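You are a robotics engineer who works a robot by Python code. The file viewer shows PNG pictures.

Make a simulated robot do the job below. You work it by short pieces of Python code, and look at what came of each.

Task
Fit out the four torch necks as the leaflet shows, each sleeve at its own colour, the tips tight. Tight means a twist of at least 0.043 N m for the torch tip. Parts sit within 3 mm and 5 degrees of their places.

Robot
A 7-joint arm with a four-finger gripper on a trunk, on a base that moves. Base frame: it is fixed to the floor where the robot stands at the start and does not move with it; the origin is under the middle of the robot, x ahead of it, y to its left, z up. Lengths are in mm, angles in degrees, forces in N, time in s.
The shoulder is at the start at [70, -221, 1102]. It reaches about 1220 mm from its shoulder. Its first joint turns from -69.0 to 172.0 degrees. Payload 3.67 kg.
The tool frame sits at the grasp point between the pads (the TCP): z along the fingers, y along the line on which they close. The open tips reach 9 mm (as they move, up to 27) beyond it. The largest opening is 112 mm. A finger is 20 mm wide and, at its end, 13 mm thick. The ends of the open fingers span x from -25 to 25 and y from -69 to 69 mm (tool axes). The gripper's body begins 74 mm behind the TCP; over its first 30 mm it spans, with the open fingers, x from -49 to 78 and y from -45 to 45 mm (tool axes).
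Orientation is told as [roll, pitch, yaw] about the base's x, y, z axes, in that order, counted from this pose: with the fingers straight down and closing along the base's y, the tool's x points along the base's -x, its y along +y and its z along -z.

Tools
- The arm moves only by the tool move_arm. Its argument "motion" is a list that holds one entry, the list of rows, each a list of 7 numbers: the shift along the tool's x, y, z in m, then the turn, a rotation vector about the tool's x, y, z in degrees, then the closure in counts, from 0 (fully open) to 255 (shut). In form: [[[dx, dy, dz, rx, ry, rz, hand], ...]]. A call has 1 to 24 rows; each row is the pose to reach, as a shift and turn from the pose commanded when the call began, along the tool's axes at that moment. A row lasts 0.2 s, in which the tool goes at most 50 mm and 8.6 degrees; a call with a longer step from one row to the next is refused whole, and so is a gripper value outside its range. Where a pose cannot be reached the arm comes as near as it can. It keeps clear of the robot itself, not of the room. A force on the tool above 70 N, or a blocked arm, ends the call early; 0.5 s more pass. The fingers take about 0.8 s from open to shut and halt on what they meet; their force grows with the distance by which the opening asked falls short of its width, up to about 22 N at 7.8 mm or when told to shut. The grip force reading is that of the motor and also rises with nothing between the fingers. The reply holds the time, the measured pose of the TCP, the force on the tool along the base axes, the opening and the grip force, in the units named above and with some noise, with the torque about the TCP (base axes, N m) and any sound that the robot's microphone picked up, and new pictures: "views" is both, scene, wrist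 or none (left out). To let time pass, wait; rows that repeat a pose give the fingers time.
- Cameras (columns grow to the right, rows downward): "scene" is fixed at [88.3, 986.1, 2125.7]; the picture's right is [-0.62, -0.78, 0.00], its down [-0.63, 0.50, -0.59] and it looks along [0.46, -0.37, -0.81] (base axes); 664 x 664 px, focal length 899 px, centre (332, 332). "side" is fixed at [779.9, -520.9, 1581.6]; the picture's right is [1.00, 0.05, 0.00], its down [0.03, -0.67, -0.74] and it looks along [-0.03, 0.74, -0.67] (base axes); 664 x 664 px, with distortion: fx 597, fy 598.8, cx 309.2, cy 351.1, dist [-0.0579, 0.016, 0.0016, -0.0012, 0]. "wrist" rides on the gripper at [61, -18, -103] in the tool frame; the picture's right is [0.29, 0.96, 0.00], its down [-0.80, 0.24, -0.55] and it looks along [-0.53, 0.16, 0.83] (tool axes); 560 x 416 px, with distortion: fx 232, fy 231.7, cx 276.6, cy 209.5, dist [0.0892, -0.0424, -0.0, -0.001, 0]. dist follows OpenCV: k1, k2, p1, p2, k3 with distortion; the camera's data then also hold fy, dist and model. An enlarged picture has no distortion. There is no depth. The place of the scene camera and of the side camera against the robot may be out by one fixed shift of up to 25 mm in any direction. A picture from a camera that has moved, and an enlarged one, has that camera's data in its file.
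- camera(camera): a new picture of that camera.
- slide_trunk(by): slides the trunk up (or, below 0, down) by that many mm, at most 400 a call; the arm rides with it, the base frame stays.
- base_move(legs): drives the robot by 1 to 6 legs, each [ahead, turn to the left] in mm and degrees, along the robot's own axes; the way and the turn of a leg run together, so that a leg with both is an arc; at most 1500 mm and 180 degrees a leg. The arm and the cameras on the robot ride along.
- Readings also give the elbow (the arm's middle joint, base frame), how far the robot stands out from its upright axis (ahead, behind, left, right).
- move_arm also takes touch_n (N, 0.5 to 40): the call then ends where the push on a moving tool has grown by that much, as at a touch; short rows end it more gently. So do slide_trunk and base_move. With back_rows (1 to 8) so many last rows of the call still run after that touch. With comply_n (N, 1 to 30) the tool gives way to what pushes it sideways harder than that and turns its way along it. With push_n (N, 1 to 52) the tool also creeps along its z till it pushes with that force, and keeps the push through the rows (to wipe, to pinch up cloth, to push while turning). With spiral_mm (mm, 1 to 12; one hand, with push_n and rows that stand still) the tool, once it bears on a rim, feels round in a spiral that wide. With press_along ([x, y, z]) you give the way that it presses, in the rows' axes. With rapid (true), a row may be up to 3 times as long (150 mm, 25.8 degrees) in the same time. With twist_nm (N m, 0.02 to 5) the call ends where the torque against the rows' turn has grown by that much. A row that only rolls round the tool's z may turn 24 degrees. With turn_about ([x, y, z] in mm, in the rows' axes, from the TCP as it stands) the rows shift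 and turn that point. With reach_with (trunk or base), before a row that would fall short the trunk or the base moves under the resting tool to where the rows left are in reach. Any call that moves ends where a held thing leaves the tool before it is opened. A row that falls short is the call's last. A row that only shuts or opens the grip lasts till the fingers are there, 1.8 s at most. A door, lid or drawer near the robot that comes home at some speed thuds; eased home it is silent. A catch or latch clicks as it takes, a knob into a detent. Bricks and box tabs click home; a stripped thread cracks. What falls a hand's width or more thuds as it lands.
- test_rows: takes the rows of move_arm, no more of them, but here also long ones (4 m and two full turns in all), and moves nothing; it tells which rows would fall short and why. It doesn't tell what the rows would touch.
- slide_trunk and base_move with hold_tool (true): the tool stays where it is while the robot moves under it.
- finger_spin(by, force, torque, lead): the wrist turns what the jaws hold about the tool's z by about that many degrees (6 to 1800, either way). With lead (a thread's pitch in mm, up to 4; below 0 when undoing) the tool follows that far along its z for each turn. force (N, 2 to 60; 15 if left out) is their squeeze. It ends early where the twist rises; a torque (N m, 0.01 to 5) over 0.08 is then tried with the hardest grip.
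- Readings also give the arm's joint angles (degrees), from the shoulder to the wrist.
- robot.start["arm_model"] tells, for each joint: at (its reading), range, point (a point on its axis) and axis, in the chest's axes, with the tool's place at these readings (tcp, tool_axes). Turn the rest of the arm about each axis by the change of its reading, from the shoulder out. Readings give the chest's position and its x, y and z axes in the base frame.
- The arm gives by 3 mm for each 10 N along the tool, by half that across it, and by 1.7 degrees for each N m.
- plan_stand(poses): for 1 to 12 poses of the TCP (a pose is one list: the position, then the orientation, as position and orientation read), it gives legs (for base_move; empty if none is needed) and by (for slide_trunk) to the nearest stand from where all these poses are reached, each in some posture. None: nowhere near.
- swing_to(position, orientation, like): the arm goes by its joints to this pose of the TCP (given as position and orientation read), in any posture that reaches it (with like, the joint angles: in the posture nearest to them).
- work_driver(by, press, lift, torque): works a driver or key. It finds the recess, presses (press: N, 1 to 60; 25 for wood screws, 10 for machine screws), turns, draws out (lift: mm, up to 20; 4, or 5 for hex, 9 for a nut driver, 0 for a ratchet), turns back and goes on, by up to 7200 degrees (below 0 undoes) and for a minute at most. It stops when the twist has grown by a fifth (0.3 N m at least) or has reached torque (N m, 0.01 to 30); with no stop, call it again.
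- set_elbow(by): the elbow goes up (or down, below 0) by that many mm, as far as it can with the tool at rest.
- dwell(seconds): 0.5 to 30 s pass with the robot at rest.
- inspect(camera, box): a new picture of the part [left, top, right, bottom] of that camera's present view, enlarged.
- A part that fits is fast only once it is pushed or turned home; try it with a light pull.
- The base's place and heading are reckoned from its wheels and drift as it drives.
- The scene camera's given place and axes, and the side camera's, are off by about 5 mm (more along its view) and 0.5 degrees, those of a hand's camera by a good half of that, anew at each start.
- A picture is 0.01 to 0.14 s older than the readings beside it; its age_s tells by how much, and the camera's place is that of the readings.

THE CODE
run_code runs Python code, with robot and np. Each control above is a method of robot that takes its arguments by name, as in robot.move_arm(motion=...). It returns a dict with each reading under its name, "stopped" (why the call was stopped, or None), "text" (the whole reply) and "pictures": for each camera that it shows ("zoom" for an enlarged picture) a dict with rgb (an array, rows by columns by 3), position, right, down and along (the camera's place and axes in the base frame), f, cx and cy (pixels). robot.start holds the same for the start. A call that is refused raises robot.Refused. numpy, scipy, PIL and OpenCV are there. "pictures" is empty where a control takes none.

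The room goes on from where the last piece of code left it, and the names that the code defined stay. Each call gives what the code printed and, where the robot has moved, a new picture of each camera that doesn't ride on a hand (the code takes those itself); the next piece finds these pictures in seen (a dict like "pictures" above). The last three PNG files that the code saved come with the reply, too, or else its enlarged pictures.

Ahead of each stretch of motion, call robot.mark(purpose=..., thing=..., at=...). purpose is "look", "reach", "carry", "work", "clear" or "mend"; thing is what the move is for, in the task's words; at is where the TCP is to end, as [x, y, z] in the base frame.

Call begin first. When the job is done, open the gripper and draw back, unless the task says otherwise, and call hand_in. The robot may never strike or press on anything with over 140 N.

Request:
begin()

```text
The code runs in /workdir/runs/start0.
t: 0.0
position: [346.0, 272.6, 1126.1]
orientation: [-0.1, 0.0, 0.0]
force: [0.3, -0.8, -0.2]
ft_torque: [-0.02, -0.01, 0.04]
grip_width: 111.8
finger_force: 0.1
joint angles: [124.0, -0.5, 95.8, 112.5, 123.6, 81.9, -67.7]
elbow: [498.4, -180.1, 1396.1]
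trunk travel left (down, up): [-550.0, 290.0]
robot x, y, heading: [-0.9, -0.7, 0.4]
stands out: [595.0, 280.0, 351.0, 300.0]
chest position: [-1.1, -0.2, 1102.5]
chest axes: [[1.0, 0.0, -0.0002], [0.0, 1.0, 0.0001], [0.0002, -0.0001, 1.0]]
at 0 s; pictures: scene, side
```

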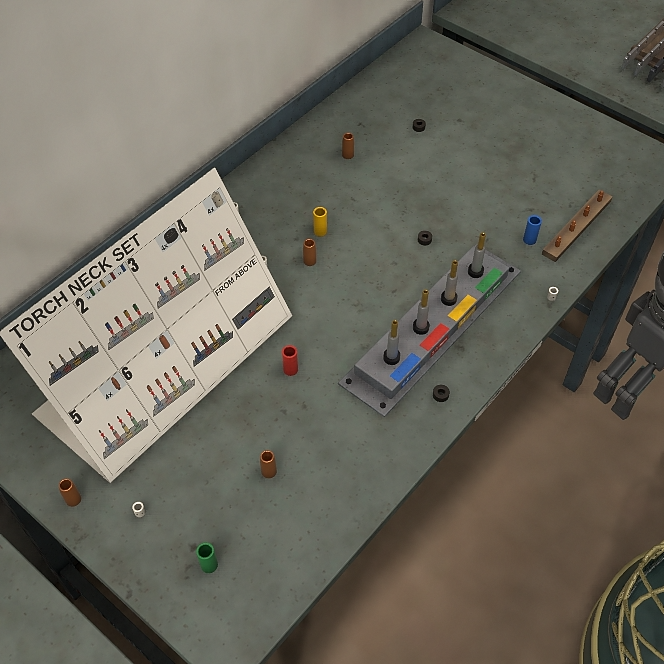

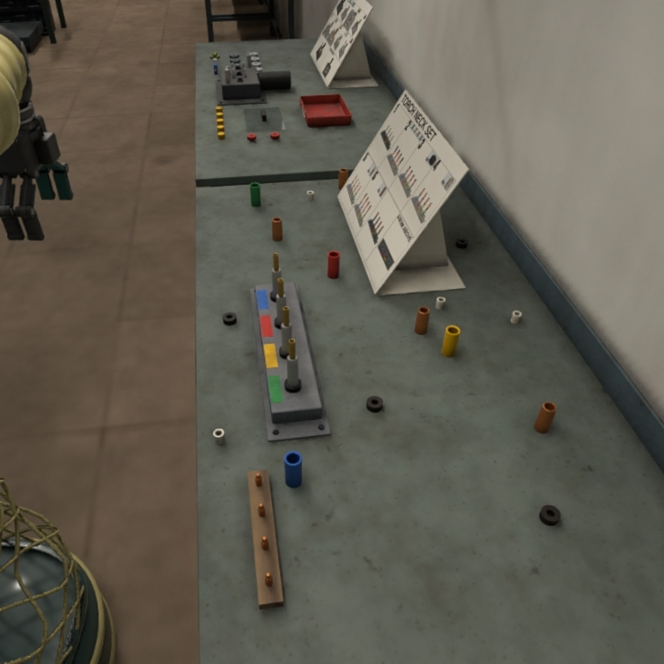

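```python
import numpy as np, cv2
from PIL import Image
print(robot.start.keys())
print(robot.start['arm_model'])
def save(p,name):
    Image.fromarray(p['rgb']).save(name)
r=robot.inspect(camera='scene',box=[0,160,320,480]); save(r['pictures']['zoom'],'a.png')
print(r['text']); print({k:v for k,v in r['pictures']['zoom'].items() if k!='rgb'}, r['pictures']['zoom']['rgb'].shape)
r=robot.inspect(camera='scene',box=[10,240,170,400]); save(r['pictures']['zoom'],'b.png')
r=robot.inspect(camera='scene',box=[130,170,290,330]); save(r['pictures']['zoom'],'c.png')
```

```text
dict_keys(['stopped', 'text', 't', 'position', 'orientation', 'force', 'ft_torque', 'grip_width', 'finger_force', 'joint angles', 'elbow', 'trunk travel left (down, up)', 'robot x, y, heading', 'stands out', 'chest position', 'chest axes', 'pictures', 'arm_model'])
{'at': [124.05, -0.49, 95.82, 112.47, 123.58, 81.91, -67.7], 'range': [[-66.0, 170.0], [-23.0, 147.0], [-147.0, 147.0], [2.0, 144.0], [-164.0, 164.0], [-115.0, 115.0], [-172.0, 172.0]], 'point': [[69.8, -136.1, 0.1], [69.8, -221.4, 0.1], [199.1, -220.1, 87.5], [498.3, -180.6, 294.2], [467.7, -25.7, 292.6], [345.1, 273.3, 246.6], [345.1, 273.3, 191.6]], 'axis': [[0.0, -1.0, 0.0001], [0.56, -0.0001, -0.8285], [0.8285, 0.0086, 0.56], [-0.5564, -0.1013, 0.8247], [-0.3757, 0.916, -0.1409], [-0.9252, -0.3795, -0.0001], [0.0001, -0.0002, -1.0]], 'slides': [False, False, False, False, False, False, False], 'tcp': [345.1, 273.3, 25.1], 'tool_axes': [[-1.0, 0.0001, -0.0001], [0.0001, 1.0, -0.0002], [0.0001, -0.0002, -1.0]]}
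2.07 times; it has an f, cx and cy of its own
{'position': array([  88.3,  986.1, 2125.7]), 'right': array([-0.6222, -0.7829,  0.    ]), 'down': array([-0.6303,  0.5009, -0.5932]), 'along': array([ 0.4644, -0.3691, -0.805 ]), 'f': 1866.2, 'cx': 688.9, 'cy': 356.9, 'age_s': 0.086} (664, 664, 3)
at 0 s; pictures: a.png, b.png, c.png
```

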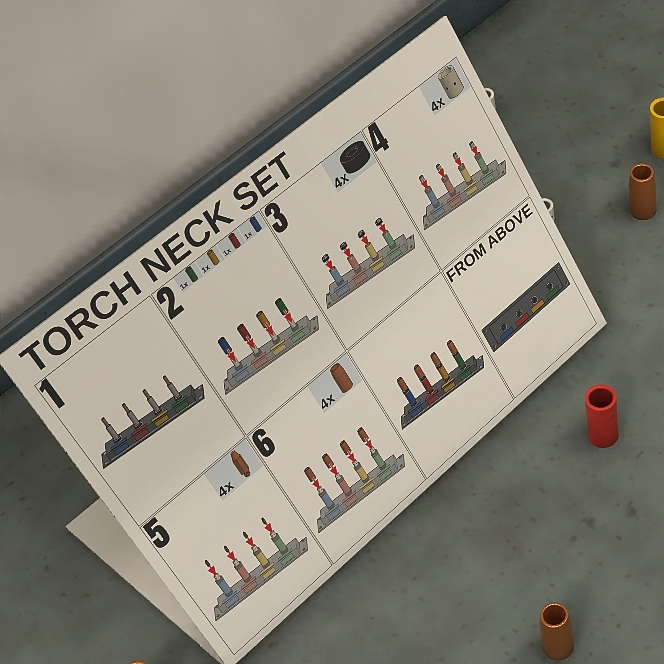

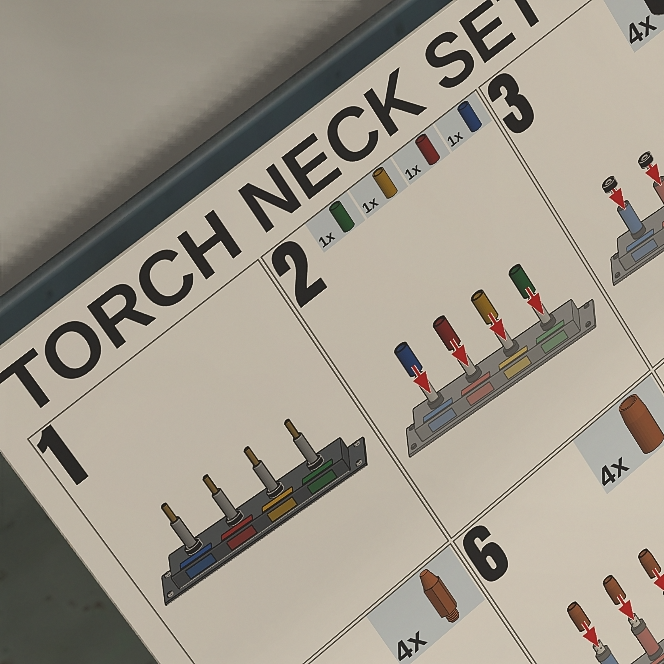

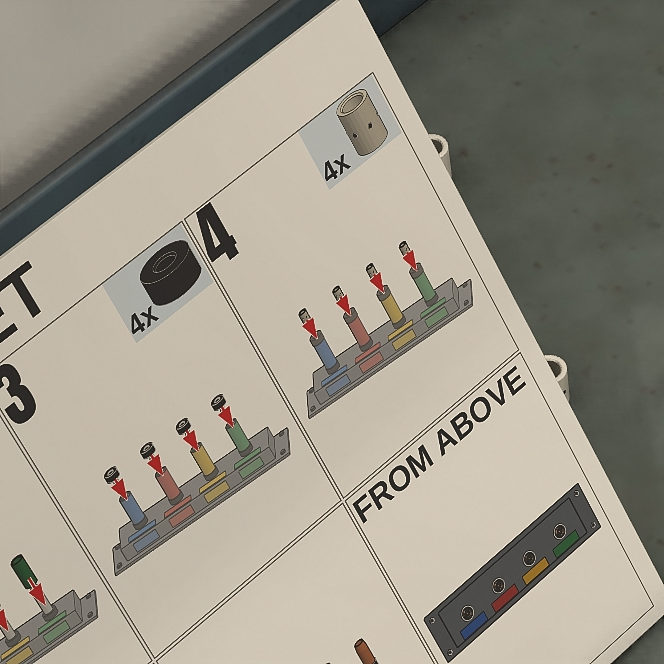

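```python
r=robot.inspect(camera='scene',box=[70,350,180,460]); save(r['pictures']['zoom'],'a.png')
r=robot.inspect(camera='scene',box=[135,305,245,415]); save(r['pictures']['zoom'],'b.png')
r=robot.inspect(camera='scene',box=[330,220,530,420]); save(r['pictures']['zoom'],'c.png')
for k,v in robot.start['pictures'].items(): print(k,{a:b for a,b in v.items() if a!='rgb'})
```

```text
scene {'position': array([  88.3,  986.1, 2125.7]), 'right': array([-0.6222, -0.7829,  0.    ]), 'down': array([-0.6303,  0.5009, -0.5932]), 'along': array([ 0.4644, -0.3691, -0.805 ]), 'f': 899.4, 'cx': 332.0, 'cy': 332.0, 'age_s': 0.086}
wrist {'position': array([ 284. ,  254.6, 1231. ]), 'right': array([-2.889e-01,  9.574e-01, -5.000e-04]), 'down': array([0.797 , 0.2408, 0.5538]), 'along': array([ 0.5304,  0.1595, -0.8326]), 'f': 232.0, 'cx': 276.6, 'cy': 209.5, 'fy': 231.7, 'dist': array([ 0.0892, -0.0424, -0.    , -0.001 ,  0.    ]), 'model': 'radial', 'age_s': 0.092}
side {'position': array([ 779.9, -520.9, 1581.6]), 'right': array([0.9989, 0.0462, 0.    ]), 'down': array([ 0.0309, -0.6687, -0.7429]), 'along': array([-0.0343,  0.7421, -0.6694]), 'f': 597.0, 'cx': 309.2, 'cy': 351.1, 'fy': 598.8, 'dist': array([-0.0579,  0.016 ,  0.0016, -0.0012,  0.    ]), 'model': 'radial', 'age_s': 0.079}
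at 0 s; pictures: a.png, b.png, c.png
```

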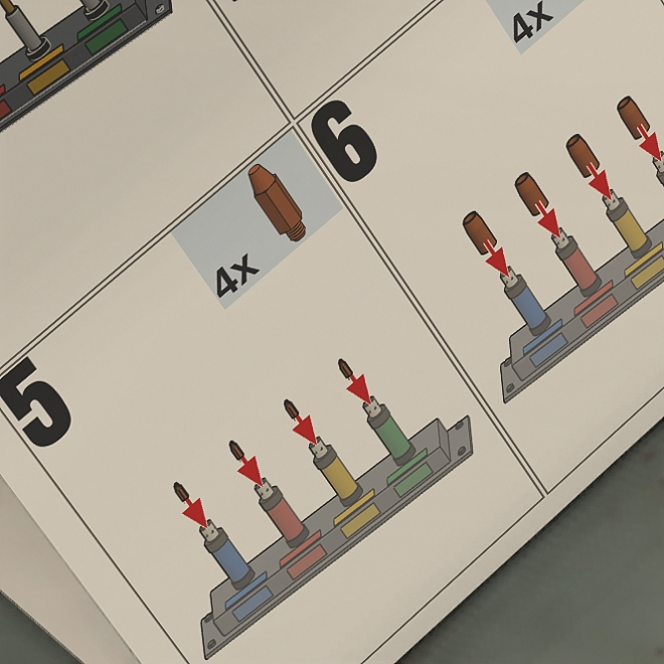

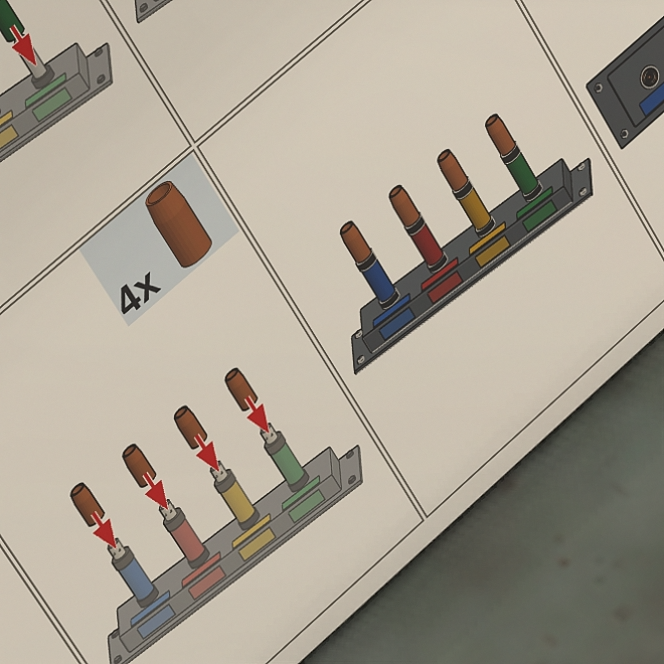

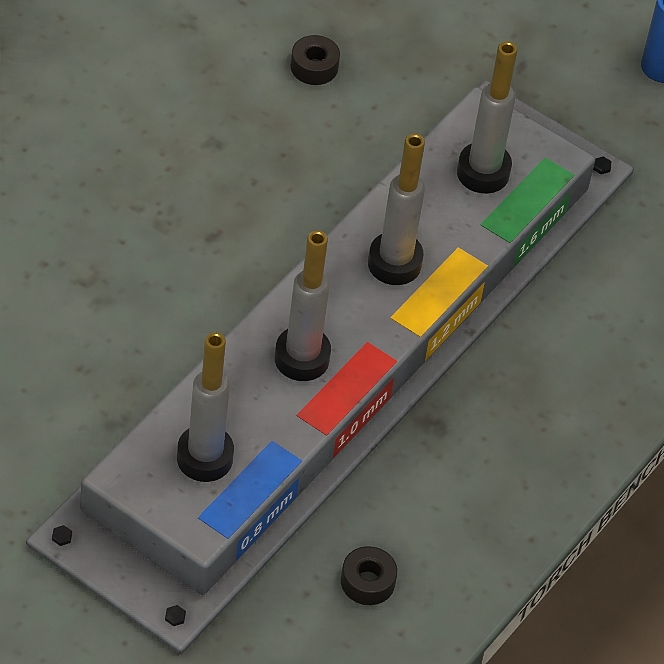

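```python
r=robot.inspect(camera='scene',box=[510,175,630,295]); save(r['pictures']['zoom'],'a.png')
r=robot.inspect(camera='side',box=[180,420,380,620]); save(r['pictures']['zoom'],'b.png')
r=robot.camera(camera='wrist'); save(r['pictures']['wrist'],'c.png')
```

```text
at 0 s; pictures: a.png, b.png, c.png
```

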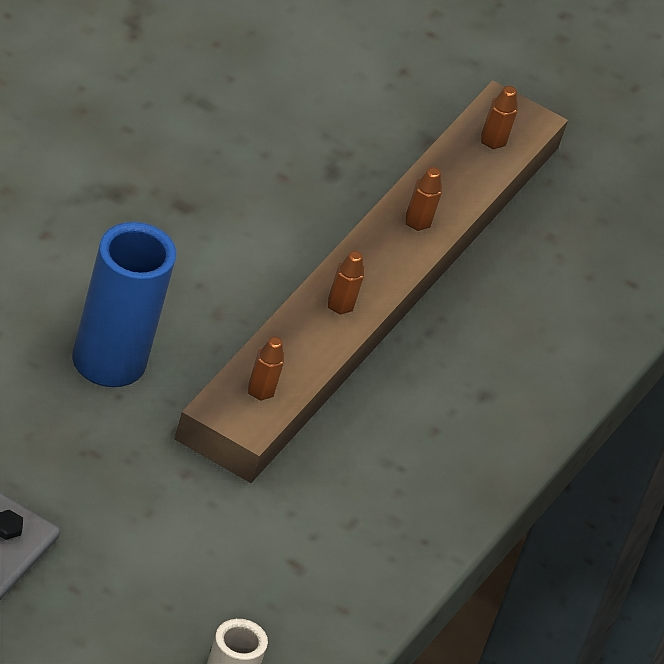

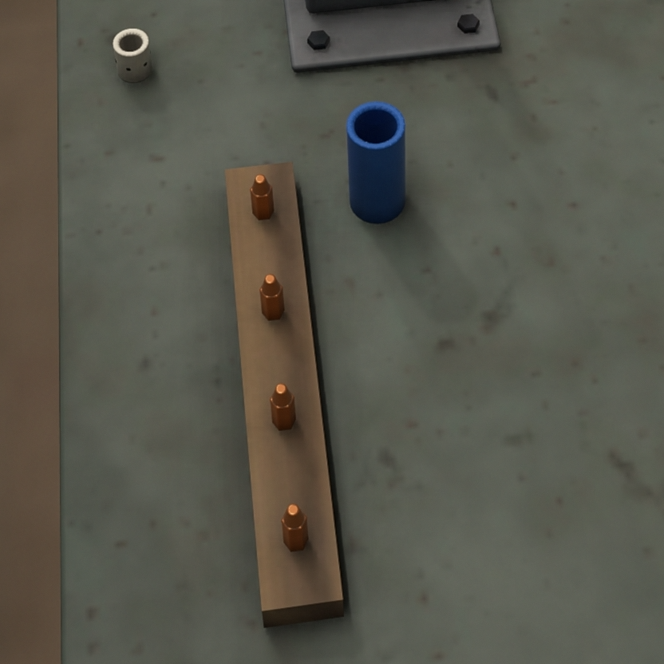

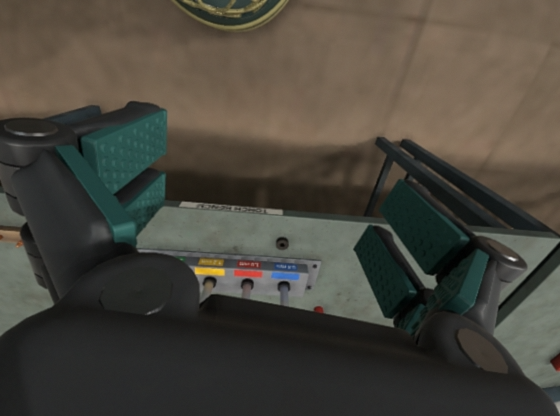

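```python
r=robot.inspect(camera='side',box=[200,240,400,440]); save(r['pictures']['zoom'],'a.png')
r=robot.inspect(camera='side',box=[390,220,590,420]); save(r['pictures']['zoom'],'b.png')
r=robot.inspect(camera='side',box=[230,150,380,300]); save(r['pictures']['zoom'],'c.png')
```

```text
at 0 s; pictures: a.png, b.png, c.png
```

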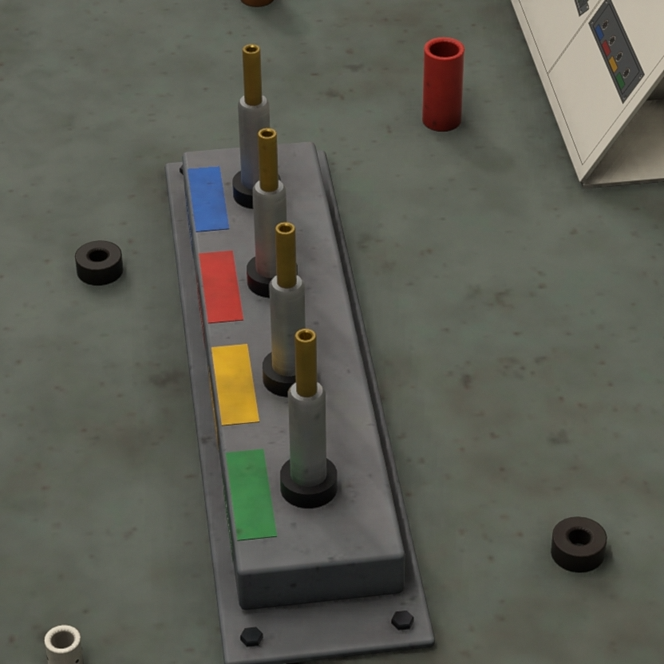

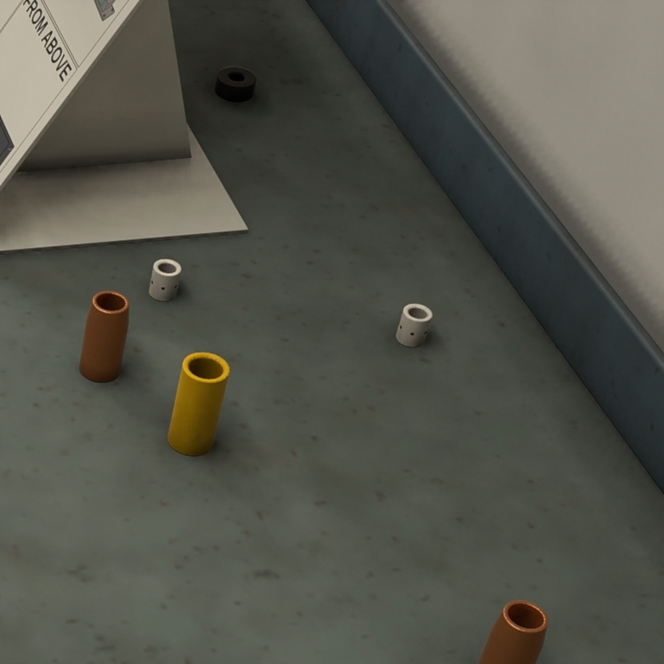

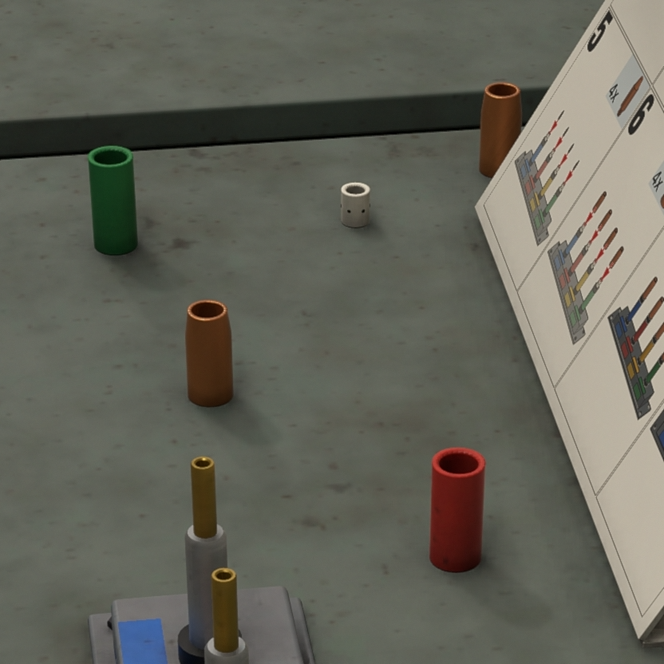

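```python
def ray(p,u,v):
    f=p['f']; fy=p.get('fy',f)
    if 'dist' in p and p['dist'] is not None:
        K=np.array([[f,0,p['cx']],[0,fy,p['cy']],[0,0,1.]])
        x,y=cv2.undistortPointsIter(np.array([[[u,v]]],float),K,np.array(p['dist'],float),None,None,(cv2.TERM_CRITERIA_COUNT|cv2.TERM_CRITERIA_EPS,100,1e-10))[0,0]
    else:
        x=(u-p['cx'])/f; y=(v-p['cy'])/fy
    d=np.array(p['along'])+x*np.array(p['right'])+y*np.array(p['down'])
    return np.array(p['position'],float), d/np.linalg.norm(d)
def proj(p,X):
    X=np.asarray(X,float); d=X-np.array(p['position'])
    z=d@np.array(p['along']); x=d@np.array(p['right'])/z; y=d@np.array(p['down'])/z
    if 'dist' in p and p['dist'] is not None:
        k1,k2,p1,p2,k3=p['dist']; r2=x*x+y*y; s=1+k1*r2+k2*r2*r2+k3*r2**3
        x,y=x*s+2*p1*x*y+p2*(r2+2*x*x), y*s+p1*(r2+2*y*y)+2*p2*x*y
    return np.stack([p['f']*x+p['cx'],p.get('fy',p['f'])*y+p['cy']],-1)
def tri(rays):
    A=np.zeros((3,3)); b=np.zeros(3)
    for o,d in rays:
        M=np.eye(3)-np.outer(d,d); A+=M; b+=M@o
    X=np.linalg.solve(A,b)
    return X,[float(np.linalg.norm(np.cross(X-o,d))) for o,d in rays]
def onz(p,u,v,z):
    o,d=ray(p,u,v); return o+d*(z-o[2])/d[2]
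np.set_printoptions(precision=2,suppress=True,linewidth=160)
SC=robot.start['pictures']['scene']; SD=robot.start['pictures']['side']
tops={'sB':((534,220),(293,457.5)),'sR':((289.5,350),(334,254)),'sY':((320,211),(452.5,330)),'sG':((205.5,549),(255,185.5)),
'n1':((268,455),(277,221)),'n2':((309,243),(423.5,311)),'n3':((348.5,136),(548.5,405.5)),'n4':((66,484),(343.5,170.5)),
'r1':((441,391),(229.5,317)),'r2':((425,236),(374.5,401.5)),'r3':((419,123),(550.5,513)),
'd1':((553.5,290.5),(219,433)),'d2':((138,506),(310.5,193)),
'kB':((395,322),(275.7,254.5)),'kR':((425.5,291.5),(280.5,280)),'kY':((455,262),(286,309)),'kG':((483,234),(292,341)),
't1':((559.7,236.7),(258.3,474)),'t2':((574.2,221.3),(261.3,504)),'t3':((588.2,206.2),(264.6,537)),'t4':((602,191.3),(268.3,573.6))}
rough={}
for k,(a,b) in tops.items():
    X,e=tri([ray(SC,*a),ray(SD,*b)]); rough[k]=X; print(k,X,np.round(e,1))
```

```text
sB [741.   -10.01 928.1 ] [7.4 7.4]
sR [789.1  510.8  922.09] [7.4 7.4]
sY [999.66 281.32 924.44] [9.9 9.9]
sG [592.03 808.86 918.21] [5.3 5.3]
n1 [659.77 649.98 913.75] [6. 6.]
n2 [955.81 340.94 917.13] [9.4 9.4]
n3 [1125.09  111.83  922.89] [10.8 10.8]
n4 [806.7  914.07 913.56] [6.3 6.3]
r1 [595.41 348.36 880.34] [5.9 5.9]
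r2 [861.57 142.75 883.92] [8.2 8.2]
r3 [1097.35  -54.15  886.28] [11.2 11.2]
d1 [622.74  56.73 892.52] [5.3 5.3]
d2 [725.48 845.3  883.49] [6.1 6.1]
kB [ 684.31  380.17 1000.93] [6.3 6.3]
kR [ 699.63  301.99 1001.52] [6.6 6.6]
kY [ 715.13  222.74 1002.42] [6.8 6.8]
kG [ 730.09  144.52 1004.31] [6.9 6.9]
t1 [693.12 -29.33 912.76] [6. 6.]
t2 [702.33 -77.56 913.9 ] [5.9 5.9]
t3 [ 711.72 -125.87  914.99] [6. 6.]
t4 [ 721.21 -174.66  916.21] [6.2 6.2]
at 0 s; pictures: none, as the robot has not moved
```

```python
r=robot.inspect(camera='scene',box=[554,315,664,425]); save(r['pictures']['zoom'],'a.png'); G0sc=r['pictures']['zoom']
r=robot.inspect(camera='side',box=[0,135,110,245]); save(r['pictures']['zoom'],'b.png'); G0sd=r['pictures']['zoom']
r=robot.inspect(camera='wrist',box=[130,150,370,390]); save(r['pictures']['zoom'],'c.png'); W0=r['pictures']['zoom']
print({a:b for a,b in W0.items() if a!='rgb'},W0['rgb'].shape)
print(r.keys())
```

```text
{'position': array([ 284. ,  254.6, 1231. ]), 'right': array([-0.29,  0.96, -0.  ]), 'down': array([0.8 , 0.24, 0.55]), 'along': array([ 0.53,  0.16, -0.83]), 'f': 411.2, 'cx': 324.3, 'cy': 104.7, 'age_s': 0.092} (414, 560, 3)
dict_keys(['stopped', 'text', '1.77 times; it has an f, cx and cy of its own', 'pictures'])
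at 0 s; pictures: a.png, b.png, c.png
```

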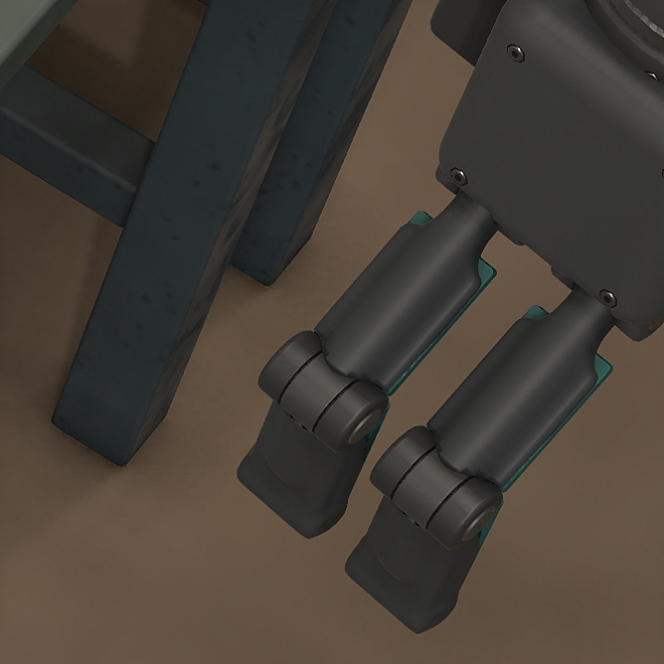

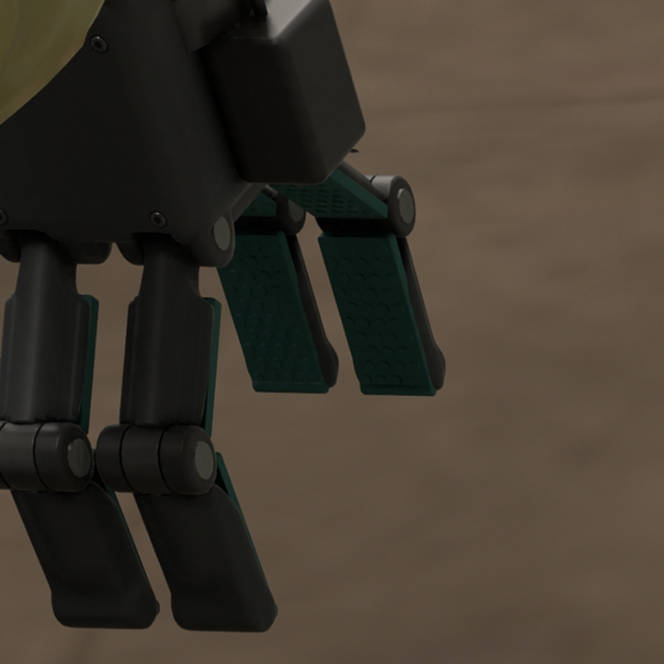

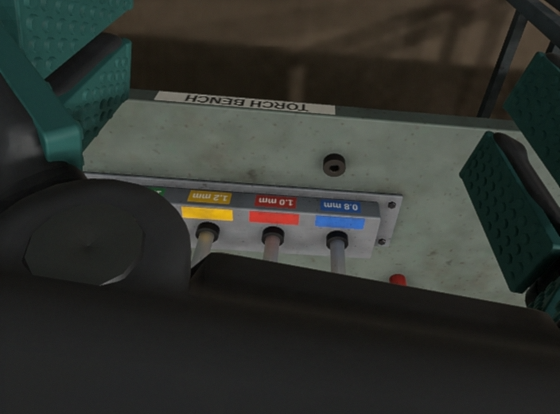

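```python
def zoom(cam,u,v,half=55):
    W,H=(560,416) if cam=='wrist' else (664,664)
    hx=half; hy=half if cam!='wrist' else half*416/560
    u=min(max(u,hx),W-hx); v=min(max(v,hy),H-hy)
    return robot.inspect(camera=cam,box=[int(round(u-hx)),int(round(v-hy)),int(round(u-hx))+int(2*hx),int(round(v-hy))+int(2*hy)])['pictures']['zoom']
def o2z(P0,Z,u,v):
    o,d=ray(P0,u,v); return proj(Z,np.array(Z['position'])+d*1000)
tops['d3']=((None),(440.5,300)); tops['d4']=(None,(516,314)); tops['r4']=(None,(461.5,242))
tops['d3']=((264,259),(440.5,300)); tops['d4']=((236,205),(516,314))
ZI={}
for k,(a,b) in tops.items():
    for cam,P0,c in (('scene',SC,a),('side',SD,b)):
        if c is None: continue
        Z=zoom(cam,c[0],c[1]+10); ZI[k,cam]=(Z,o2z(P0,Z,*c))
def sheet(keys,name,w=110,up=50,dn=170,s=1.5,cols=4):
    ims=[]
    for k in keys:
        Z,c=ZI[k]; c=np.round(c).astype(int)
        im=np.pad(Z['rgb'],((300,300),(300,300),(0,0)))[c[1]-up+300:c[1]+dn+300,c[0]-w+300:c[0]+w+300].copy()
        im=cv2.resize(im,None,fx=s,fy=s,interpolation=cv2.INTER_CUBIC)
        cv2.putText(im,str(k),(3,14),0,0.5,(255,255,255),1); ims.append(im)
    while len(ims)%cols: ims.append(np.zeros_like(ims[0]))
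    Image.fromarray(np.vstack([np.hstack(ims[i:i+cols]) for i in range(0,len(ims),cols)])).save(name)
sheet([(k,c) for c in ('scene','side') for k in ('sB','n1','r2','d1')],'a.png',w=80,up=60,dn=200,s=2)
sheet([(k,c) for c in ('scene','side') for k in ('t1','t2','t3','t4')],'b.png',w=40,up=25,dn=95,s=4)
sheet([(k,c) for c in ('scene','side') for k in ('kB','kR','kY','kG')],'c.png',w=80,up=30,dn=330,s=1.6)
```

```text
at 0 s; pictures: a.png, b.png, c.png
```

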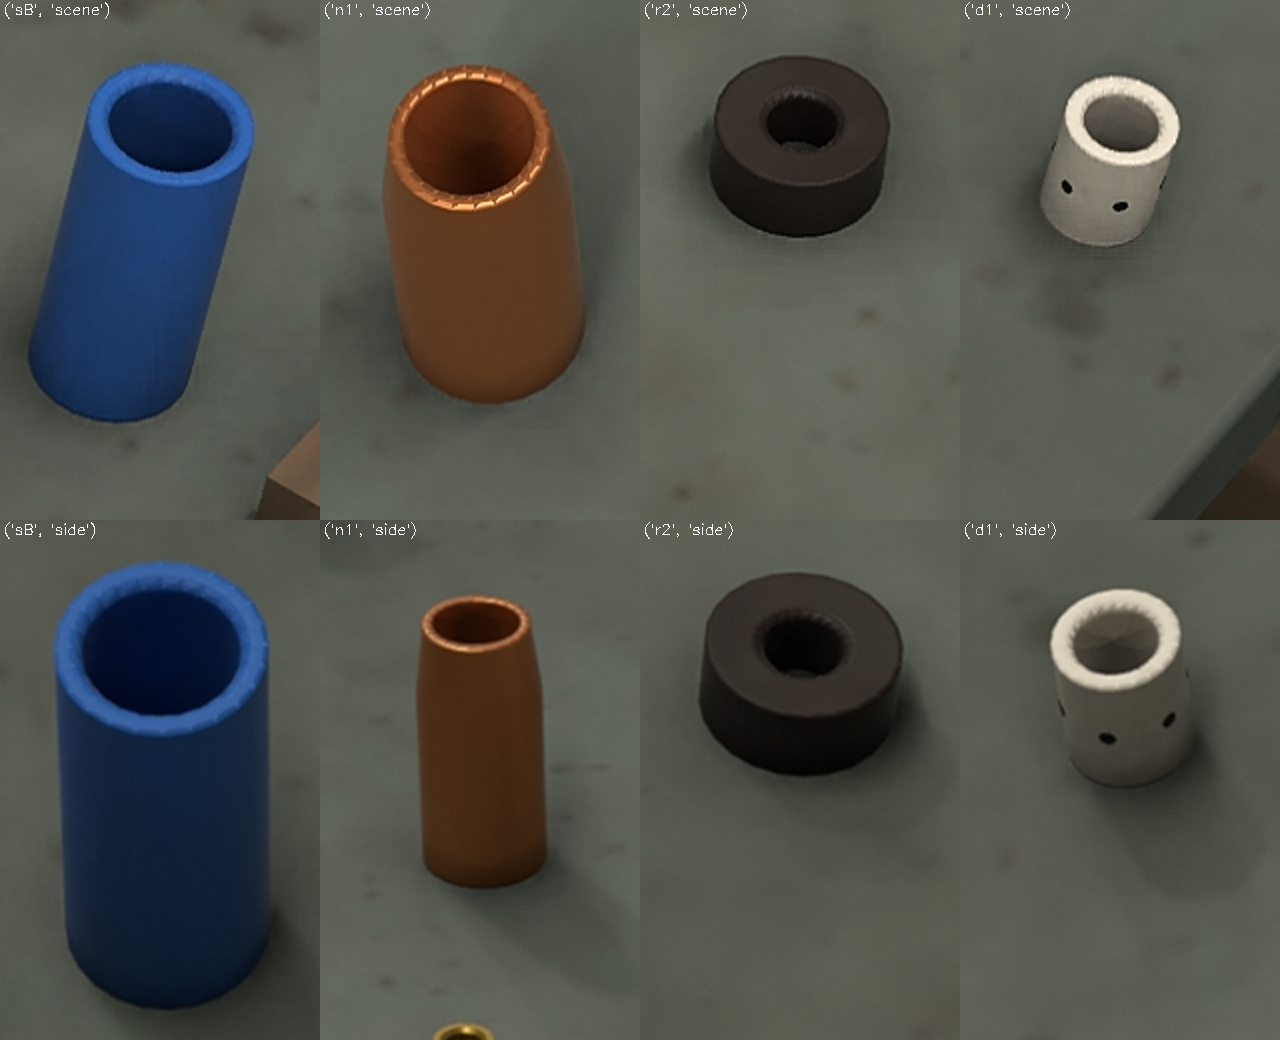

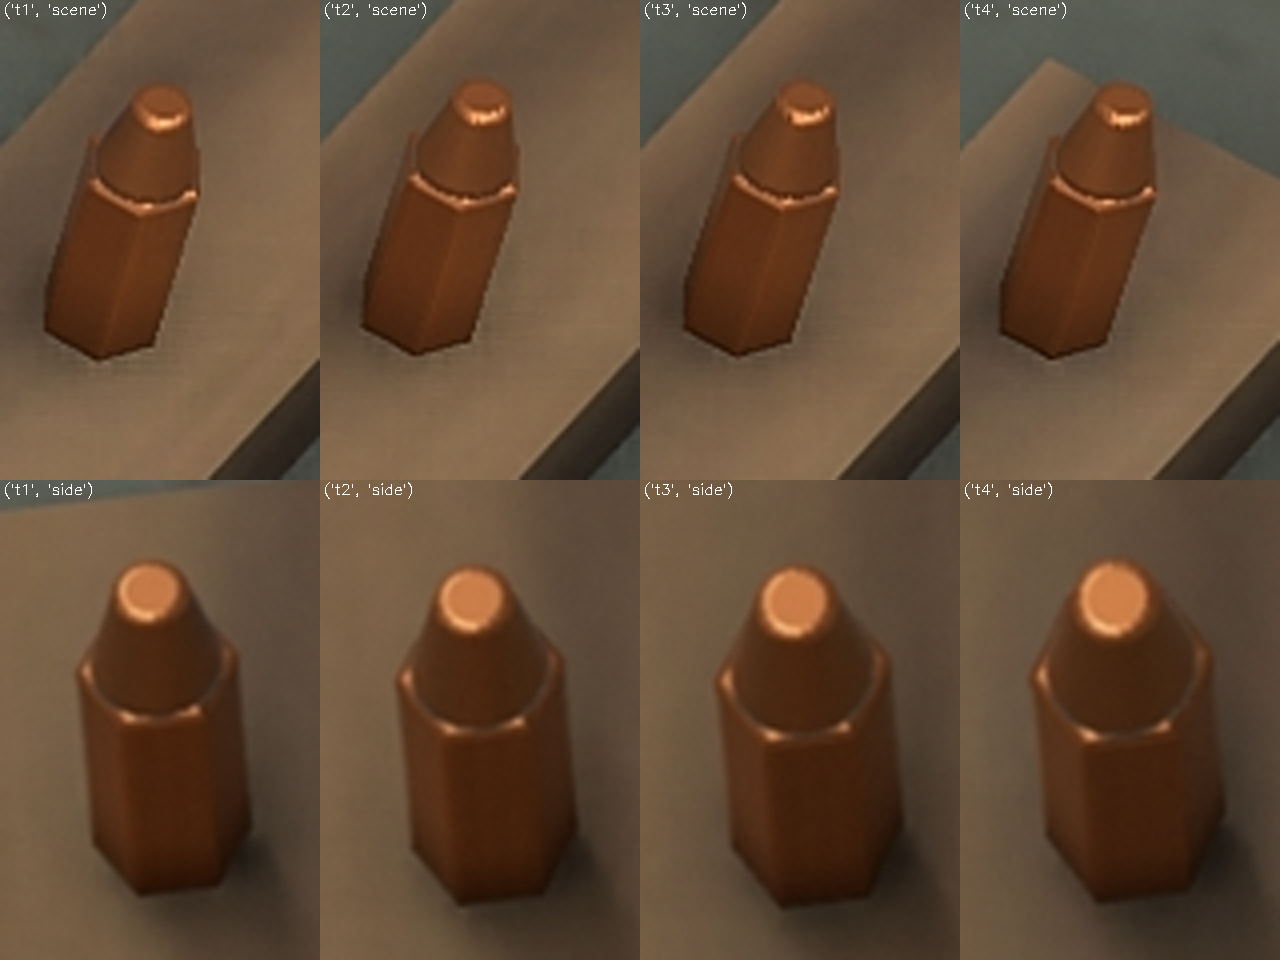

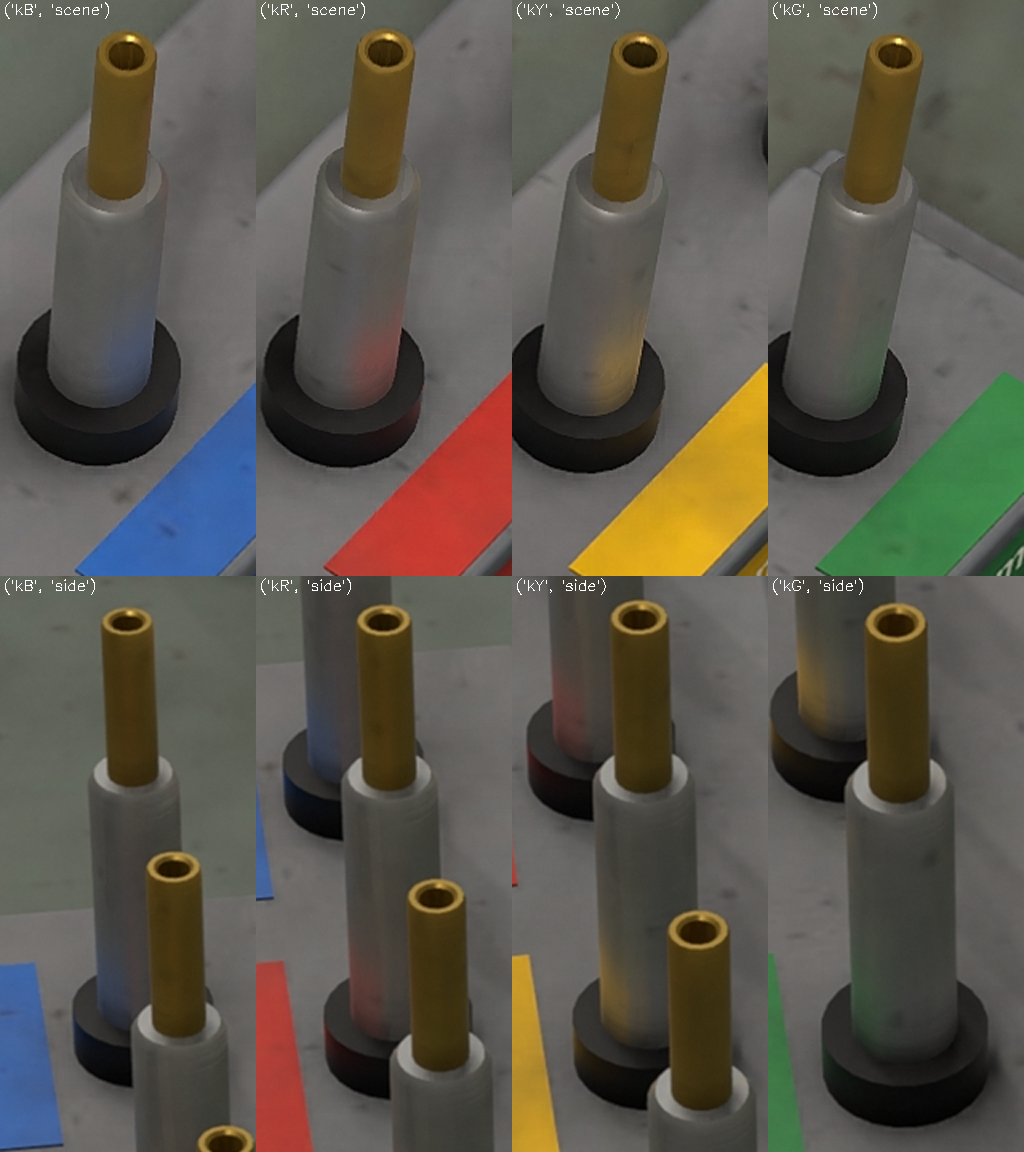

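```python
from scipy.spatial.transform import Rotation as Rot
from scipy.optimize import least_squares
from scipy.ndimage import map_coordinates, gaussian_filter
def camfix(p,c):
    # c: 3 position, 3 rotvec(deg)
    R=Rot.from_rotvec(np.radians(c[3:6])).as_matrix()
    q=dict(p); q['position']=np.array(p['position'])+c[:3]
    A=np.array([p['right'],p['down'],p['along']],float); U,_,Vt=np.linalg.svd(A); A=U@Vt
    q['right'],q['down'],q['along']=A@R.T
    return q
TH=np.linspace(0,2*np.pi,96,endpoint=False)
def circ(c,r,ax=None):
    if ax is None: e1,e2=np.array([1.,0,0]),np.array([0,1.,0])
    else:
        e1=np.cross([0,1.,0],ax); e1/=np.linalg.norm(e1); e2=np.cross(ax,e1)
    return np.asarray(c)+r*(np.cos(TH)[:,None]*e1+np.sin(TH)[:,None]*e2)
def hull2d(p,top,prof,ax=None):
    a=np.array([0,0,1.]) if ax is None else ax
    P=np.vstack([proj(p,circ(top-a*d,r,ax)) for r,d in prof])
    i=cv2.convexHull(P.astype(np.float32),returnPoints=False)[:,0]
    return P[i]
def resample(H,step=3):
    H2=np.vstack([H,H[:1]]); s=np.r_[0,np.cumsum(np.linalg.norm(np.diff(H2,axis=0),axis=1))]
    t=np.arange(0,s[-1],step); P=np.c_[np.interp(t,s,H2[:,0]),np.interp(t,s,H2[:,1])]
    T=np.roll(P,-1,0)-np.roll(P,1,0); T/=np.linalg.norm(T,axis=1)[:,None]
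    N=np.c_[T[:,1],-T[:,0]]
    if ((P-P.mean(0))*N).sum()<0: N=-N
    return P,N
def sdist(H,Q):
    E=np.roll(H,-1,0)-H; L=np.linalg.norm(E,axis=1); ok=L>1e-6
    N=np.c_[E[ok,1],-E[ok,0]]/L[ok,None]; H=H[ok]
    if ((H-H.mean(0))*N).sum()<0: N=-N
    return (Q@N.T-(H*N).sum(1)).max(1)
def edges(Z,P,N,w=6,thr=2.0):
    if '_g' not in Z: Z['_g']=gaussian_filter(Z['rgb'].astype(float),(0.7,0.7,0))
    s=np.arange(-w,w+.01,.25); S=P[:,None]+s[None,:,None]*N[:,None]
    V=np.stack([map_coordinates(Z['_g'][...,c],[S[...,1]-.5,S[...,0]-.5],order=1,mode='nearest') for c in range(3)],-1)
    G=np.linalg.norm(V[:,4:]-V[:,:-4],axis=2); j=G.argmax(1); ok=(G.max(1)>thr)&(j>0)&(j<G.shape[1]-1)
    return (P+s[2:-2][j][:,None]*N)[ok]
def prof(t,d):
    if t=='s': return [(d[0]-.4,0),(d[0],.4),(d[0],d[1]-.4),(d[0]-.4,d[1])]
    if t=='n': return [(d[2],0),(d[0],d[3]),(d[0],d[1]-.3),(d[0]-.3,d[1])]
    if t in 'rd': return [(d[0]-.3,0),(d[0],.3),(d[0],d[1]-.3),(d[0]-.3,d[1])]
    if t=='k': return [(d[0]-.3,0),(d[0],.3),(d[0],d[1])]
dims={'s':[12,52],'n':[12,52,10.5,14],'r':[12.6,12],'d':[8,20],'k':[4.5,34]}
tabz=872
loc={}; EP={}
for (k,cam),(Z,c) in ZI.items():
    if k[0]=='t' or (k in('d3','d4') and cam=='scene'): continue
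    t=k[0]; z=(tabz+dims[t][1]) if t!='k' else 1002
    X0=onz(Z,*c,z); d0=np.array(dims[t],float)
    x=np.r_[X0[:2],d0]
    for w in (10,7,4,2.5):
        H=hull2d(Z,np.r_[x[:2],z],prof(t,x[2:])); P,N=resample(H); Q=edges(Z,P,N,w)
        x=least_squares(lambda x:np.r_[sdist(hull2d(Z,np.r_[x[:2],z],prof(t,x[2:])),Q),0.05*(x[2:]-d0)],x,loss='cauchy',f_scale=w/6).x
    e=sdist(hull2d(Z,np.r_[x[:2],z],prof(t,x[2:])),Q)
    loc[k,cam]=np.r_[x[:2],z,x[2:]]; EP[k,cam]=Q[abs(e)<1.2]
    print(k,cam,loc[k,cam],'inl',(abs(e)<1.2).sum(),len(P),'rms %.2f'%np.sqrt(np.mean(e[abs(e)<1.2]**2)))
```

```text
sB scene [749.72 -13.36 924.    12.49  54.51] inl 154 158 rms 0.24
sB side [734.18 -11.39 924.    12.19  53.89] inl 189 193 rms 0.30
sR scene [794.08 513.93 924.    12.41  54.41] inl 160 161 rms 0.32
sR side [782.42 501.76 924.    12.08  53.91] inl 148 148 rms 0.28
sY scene [1010.56  281.25  924.     12.44   54.65] inl 147 154 rms 0.37
sY side [990.96 273.79 924.    12.18  53.79] inl 163 167 rms 0.33
sG scene [593.36 812.76 924.    12.45  53.79] inl 141 169 rms 0.46
sG side [588.64 795.93 924.    12.13  53.82] inl 128 128 rms 0.29
n1 scene [660.29 656.1  924.    11.9   49.65   8.02  15.45] inl 124 143 rms 0.45
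n1 side [655.68 632.27 924.    11.52  53.67   8.44   9.46] inl 104 130 rms 0.45
n2 scene [961.26 344.02 924.    11.85  49.53   8.35  13.18] inl 125 137 rms 0.41
n2 side [946.07 326.64 924.    11.49  48.95   8.02  11.64] inl 132 142 rms 0.38
n3 scene [1137.34  111.2   924.     11.9    49.77    8.33   11.13] inl 123 132 rms 0.37
n3 side [1113.97  100.48  924.     11.54   48.86    8.07   11.1 ] inl 149 163 rms 0.36
n4 scene [807.37 916.72 924.    11.94  50.38   7.63  15.24] inl 133 152 rms 0.42
n4 side [801.34 883.44 924.    11.65  51.14  10.09  11.15] inl 82 117 rms 0.48
r1 scene [598.74 351.69 884.    13.43  12.5 ] inl 111 112 rms 0.27
r1 side [590.76 342.07 884.    13.14  12.23] inl 93 93 rms 0.24
r2 scene [870.74 142.58 884.    13.44  12.65] inl 97 98 rms 0.24
r2 side [854.5  137.22 884.    13.1   12.25] inl 104 110 rms 0.26
r3 scene [1112.47  -58.65  884.     13.47   12.56] inl 88 88 rms 0.22
r3 side [1087.23  -58.73  884.     13.14   12.04] inl 131 134 rms 0.29
d1 scene [628.14  57.42 892.     8.1   20.14] inl 78 81 rms 0.35
d1 side [617.02  55.25 892.     7.97  20.44] inl 70 94 rms 0.38
d2 scene [726.73 848.28 892.     8.16  19.54] inl 89 91 rms 0.31
d2 side [720.52 826.22 892.     8.04  19.22] inl 53 59 rms 0.42
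kB scene [ 688.16  384.   1002.      4.89   30.68] inl 74 82 rms 0.31
kB side [ 679.18  372.9  1002.      4.77   32.41] inl 81 88 rms 0.28
kR scene [ 704.28  304.86 1002.      4.88   31.02] inl 76 83 rms 0.39
kR side [ 693.97  297.6  1002.      4.66   33.68] inl 87 93 rms 0.36
kY scene [ 720.39  225.66 1002.      4.91   31.11] inl 75 83 rms 0.35
kY side [ 708.95  220.29 1002.      4.65   33.73] inl 80 97 rms 0.33
kG scene [ 736.58  146.28 1002.      4.91   31.37] inl 75 83 rms 0.34
kG side [ 723.65  142.98 1002.      4.8    33.37] inl 90 101 rms 0.50
d3 side [990.69 403.24 892.     8.05  19.34] inl 65 75 rms 0.29
d4 side [1129.09  366.78  892.      7.99   19.45] inl 65 77 rms 0.26
r4 side [1065.46  630.34  884.     12.93   11.82] inl 75 76 rms 0.30
at 0 s; pictures: none, as the robot has not moved
```

```python
objs=sorted({k for k,c in EP})
bad={('n4','side'),('n1','side')}
def unpack(x):
    C={'scene':x[:6],'side':x[6:12]}; tz=x[12]; kz=x[13]
    D={'s':x[14:16],'n':x[16:20],'r':x[20:22],'d':x[22:24],'k':x[24:26]}
    XY={k:x[26+2*i:28+2*i] for i,k in enumerate(objs)}
    return C,tz,kz,D,XY
def topof(k,tz,kz,D,XY): return np.r_[XY[k], kz if k[0]=='k' else tz+D[k[0]][1]]
def res_obj(x):
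    C,tz,kz,D,XY=unpack(x); out=[]
    for (k,cam),Q in EP.items():
        Z=camfix(ZI[k,cam][0],C[cam])
        out.append(sdist(hull2d(Z,topof(k,tz,kz,D,XY),prof(k[0],D[k[0]])),Q[::3])*(0.3 if ((k,cam) in bad or k[0]=='k') else 1))
    return np.concatenate(out)
def res(x):
    return np.r_[res_obj(x), x[0:3]/12*.5,x[6:9]/12*.5,x[3:6]/.4*.5,x[9:12]/.4*.5]
x0=np.r_[np.zeros(12),872,1002,12.2,54,11.6,49,8.2,11.3,13.2,12.2,8,19.5,4.75,32]
x0=np.r_[x0,np.concatenate([np.mean([loc[k,c][:2] for c in('scene','side') if (k,c) in loc],0) for k in objs])]
import time; t0=time.time()
s=least_squares(res,x0,x_scale='jac',max_nfev=25); XB=s.x
C,tz,kz,D,XY=unpack(XB); print(time.time()-t0,C,tz,kz,D,np.sqrt(np.mean(res_obj(XB)**2)))
for k in objs: print(k,XY[k])
print([np.linalg.norm(XY[a]-XY[b]) for a,b in (('kB','kR'),('kR','kY'),('kY','kG'))])
```

```text
28.87717342376709 {'scene': array([-1.51,  1.97, -1.41,  0.47,  0.34, -0.2 ]), 'side': array([ 1.61, -1.99,  1.42,  0.07, -0.2 ,  0.09])} 857.7824678833556 991.3075282857927 {'s': array([12.45, 54.8 ]), 'n': array([11.94, 50.03,  8.36, 13.05]), 'r': array([13.44, 12.48]), 'd': array([ 8.11, 20.55]), 'k': array([ 4.84, 33.13])} 0.44205752068512205
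d1 [616.61  66.52]
d2 [721.29 857.47]
d3 [998.61 425.87]
d4 [1140.75  389.15]
kB [679.11 391.95]
kG [725.15 155.68]
kR [694.51 313.24]
kY [709.92 234.35]
n1 [654.31 663.98]
n2 [953.59 350.59]
n3 [1126.94  118.4 ]
n4 [803.63 925.91]
r1 [589.26 360.06]
r2 [859.33 151.6 ]
r3 [1098.05  -48.08]
r4 [1075.05  659.34]
sB [736.48  -2.22]
sG [586.49 822.29]
sR [784.88 522.71]
sY [998.44 290.73]
[np.float64(80.20767832993862), np.float64(80.38447639947377), np.float64(80.13096769578368)]
at 0 s; pictures: none, as the robot has not moved
```

```python
def Rori(o):
    return Rot.from_euler('xyz',o,degrees=True).as_matrix()@np.diag([-1.,1,-1])
def oriR(R): return Rot.from_matrix(R@np.diag([-1.,1,-1])).as_euler('xyz',degrees=True)
p0=np.array(robot.start['position']); R0=Rori(robot.start['orientation'])
def draw(Z,pts,name,col=(255,0,0),s=1.5,lines=()):
    im=cv2.resize(Z['rgb'],None,fx=s,fy=s,interpolation=cv2.INTER_CUBIC)
    im=np.clip(255*(im/255.)**.7,0,255).astype(np.uint8)
    for P in pts:
        u=proj(Z,P)*s-.5; cv2.circle(im,tuple(np.round(u*8).astype(int)),16,col,-1,cv2.LINE_AA,3)
    for L in lines:
        cv2.polylines(im,[np.round((L*s-.5)*8).astype(np.int32)],True,col,1,cv2.LINE_AA,3)
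    if name: Image.fromarray(im).save(name)
    return im
fp=[p0+R0@np.array([x,y,9]) for x in(-25,-5,5,25) for y in(-69,-56,56,69)]
draw(camfix(G0sd,C['side']),fp,'a.png'); draw(camfix(G0sc,C['scene']),fp,'b.png')
Wz=robot.inspect(camera='wrist',box=[190,225,330,329])['pictures']['zoom']
draw(Wz,[np.r_[XY['r1'],tz+12.5]]+[np.r_[XY[k],kz-33-55] for k in('kB','kR','kY')],'c.png',s=2)
```

```text
at 0 s; pictures: a.png, b.png, c.png
```

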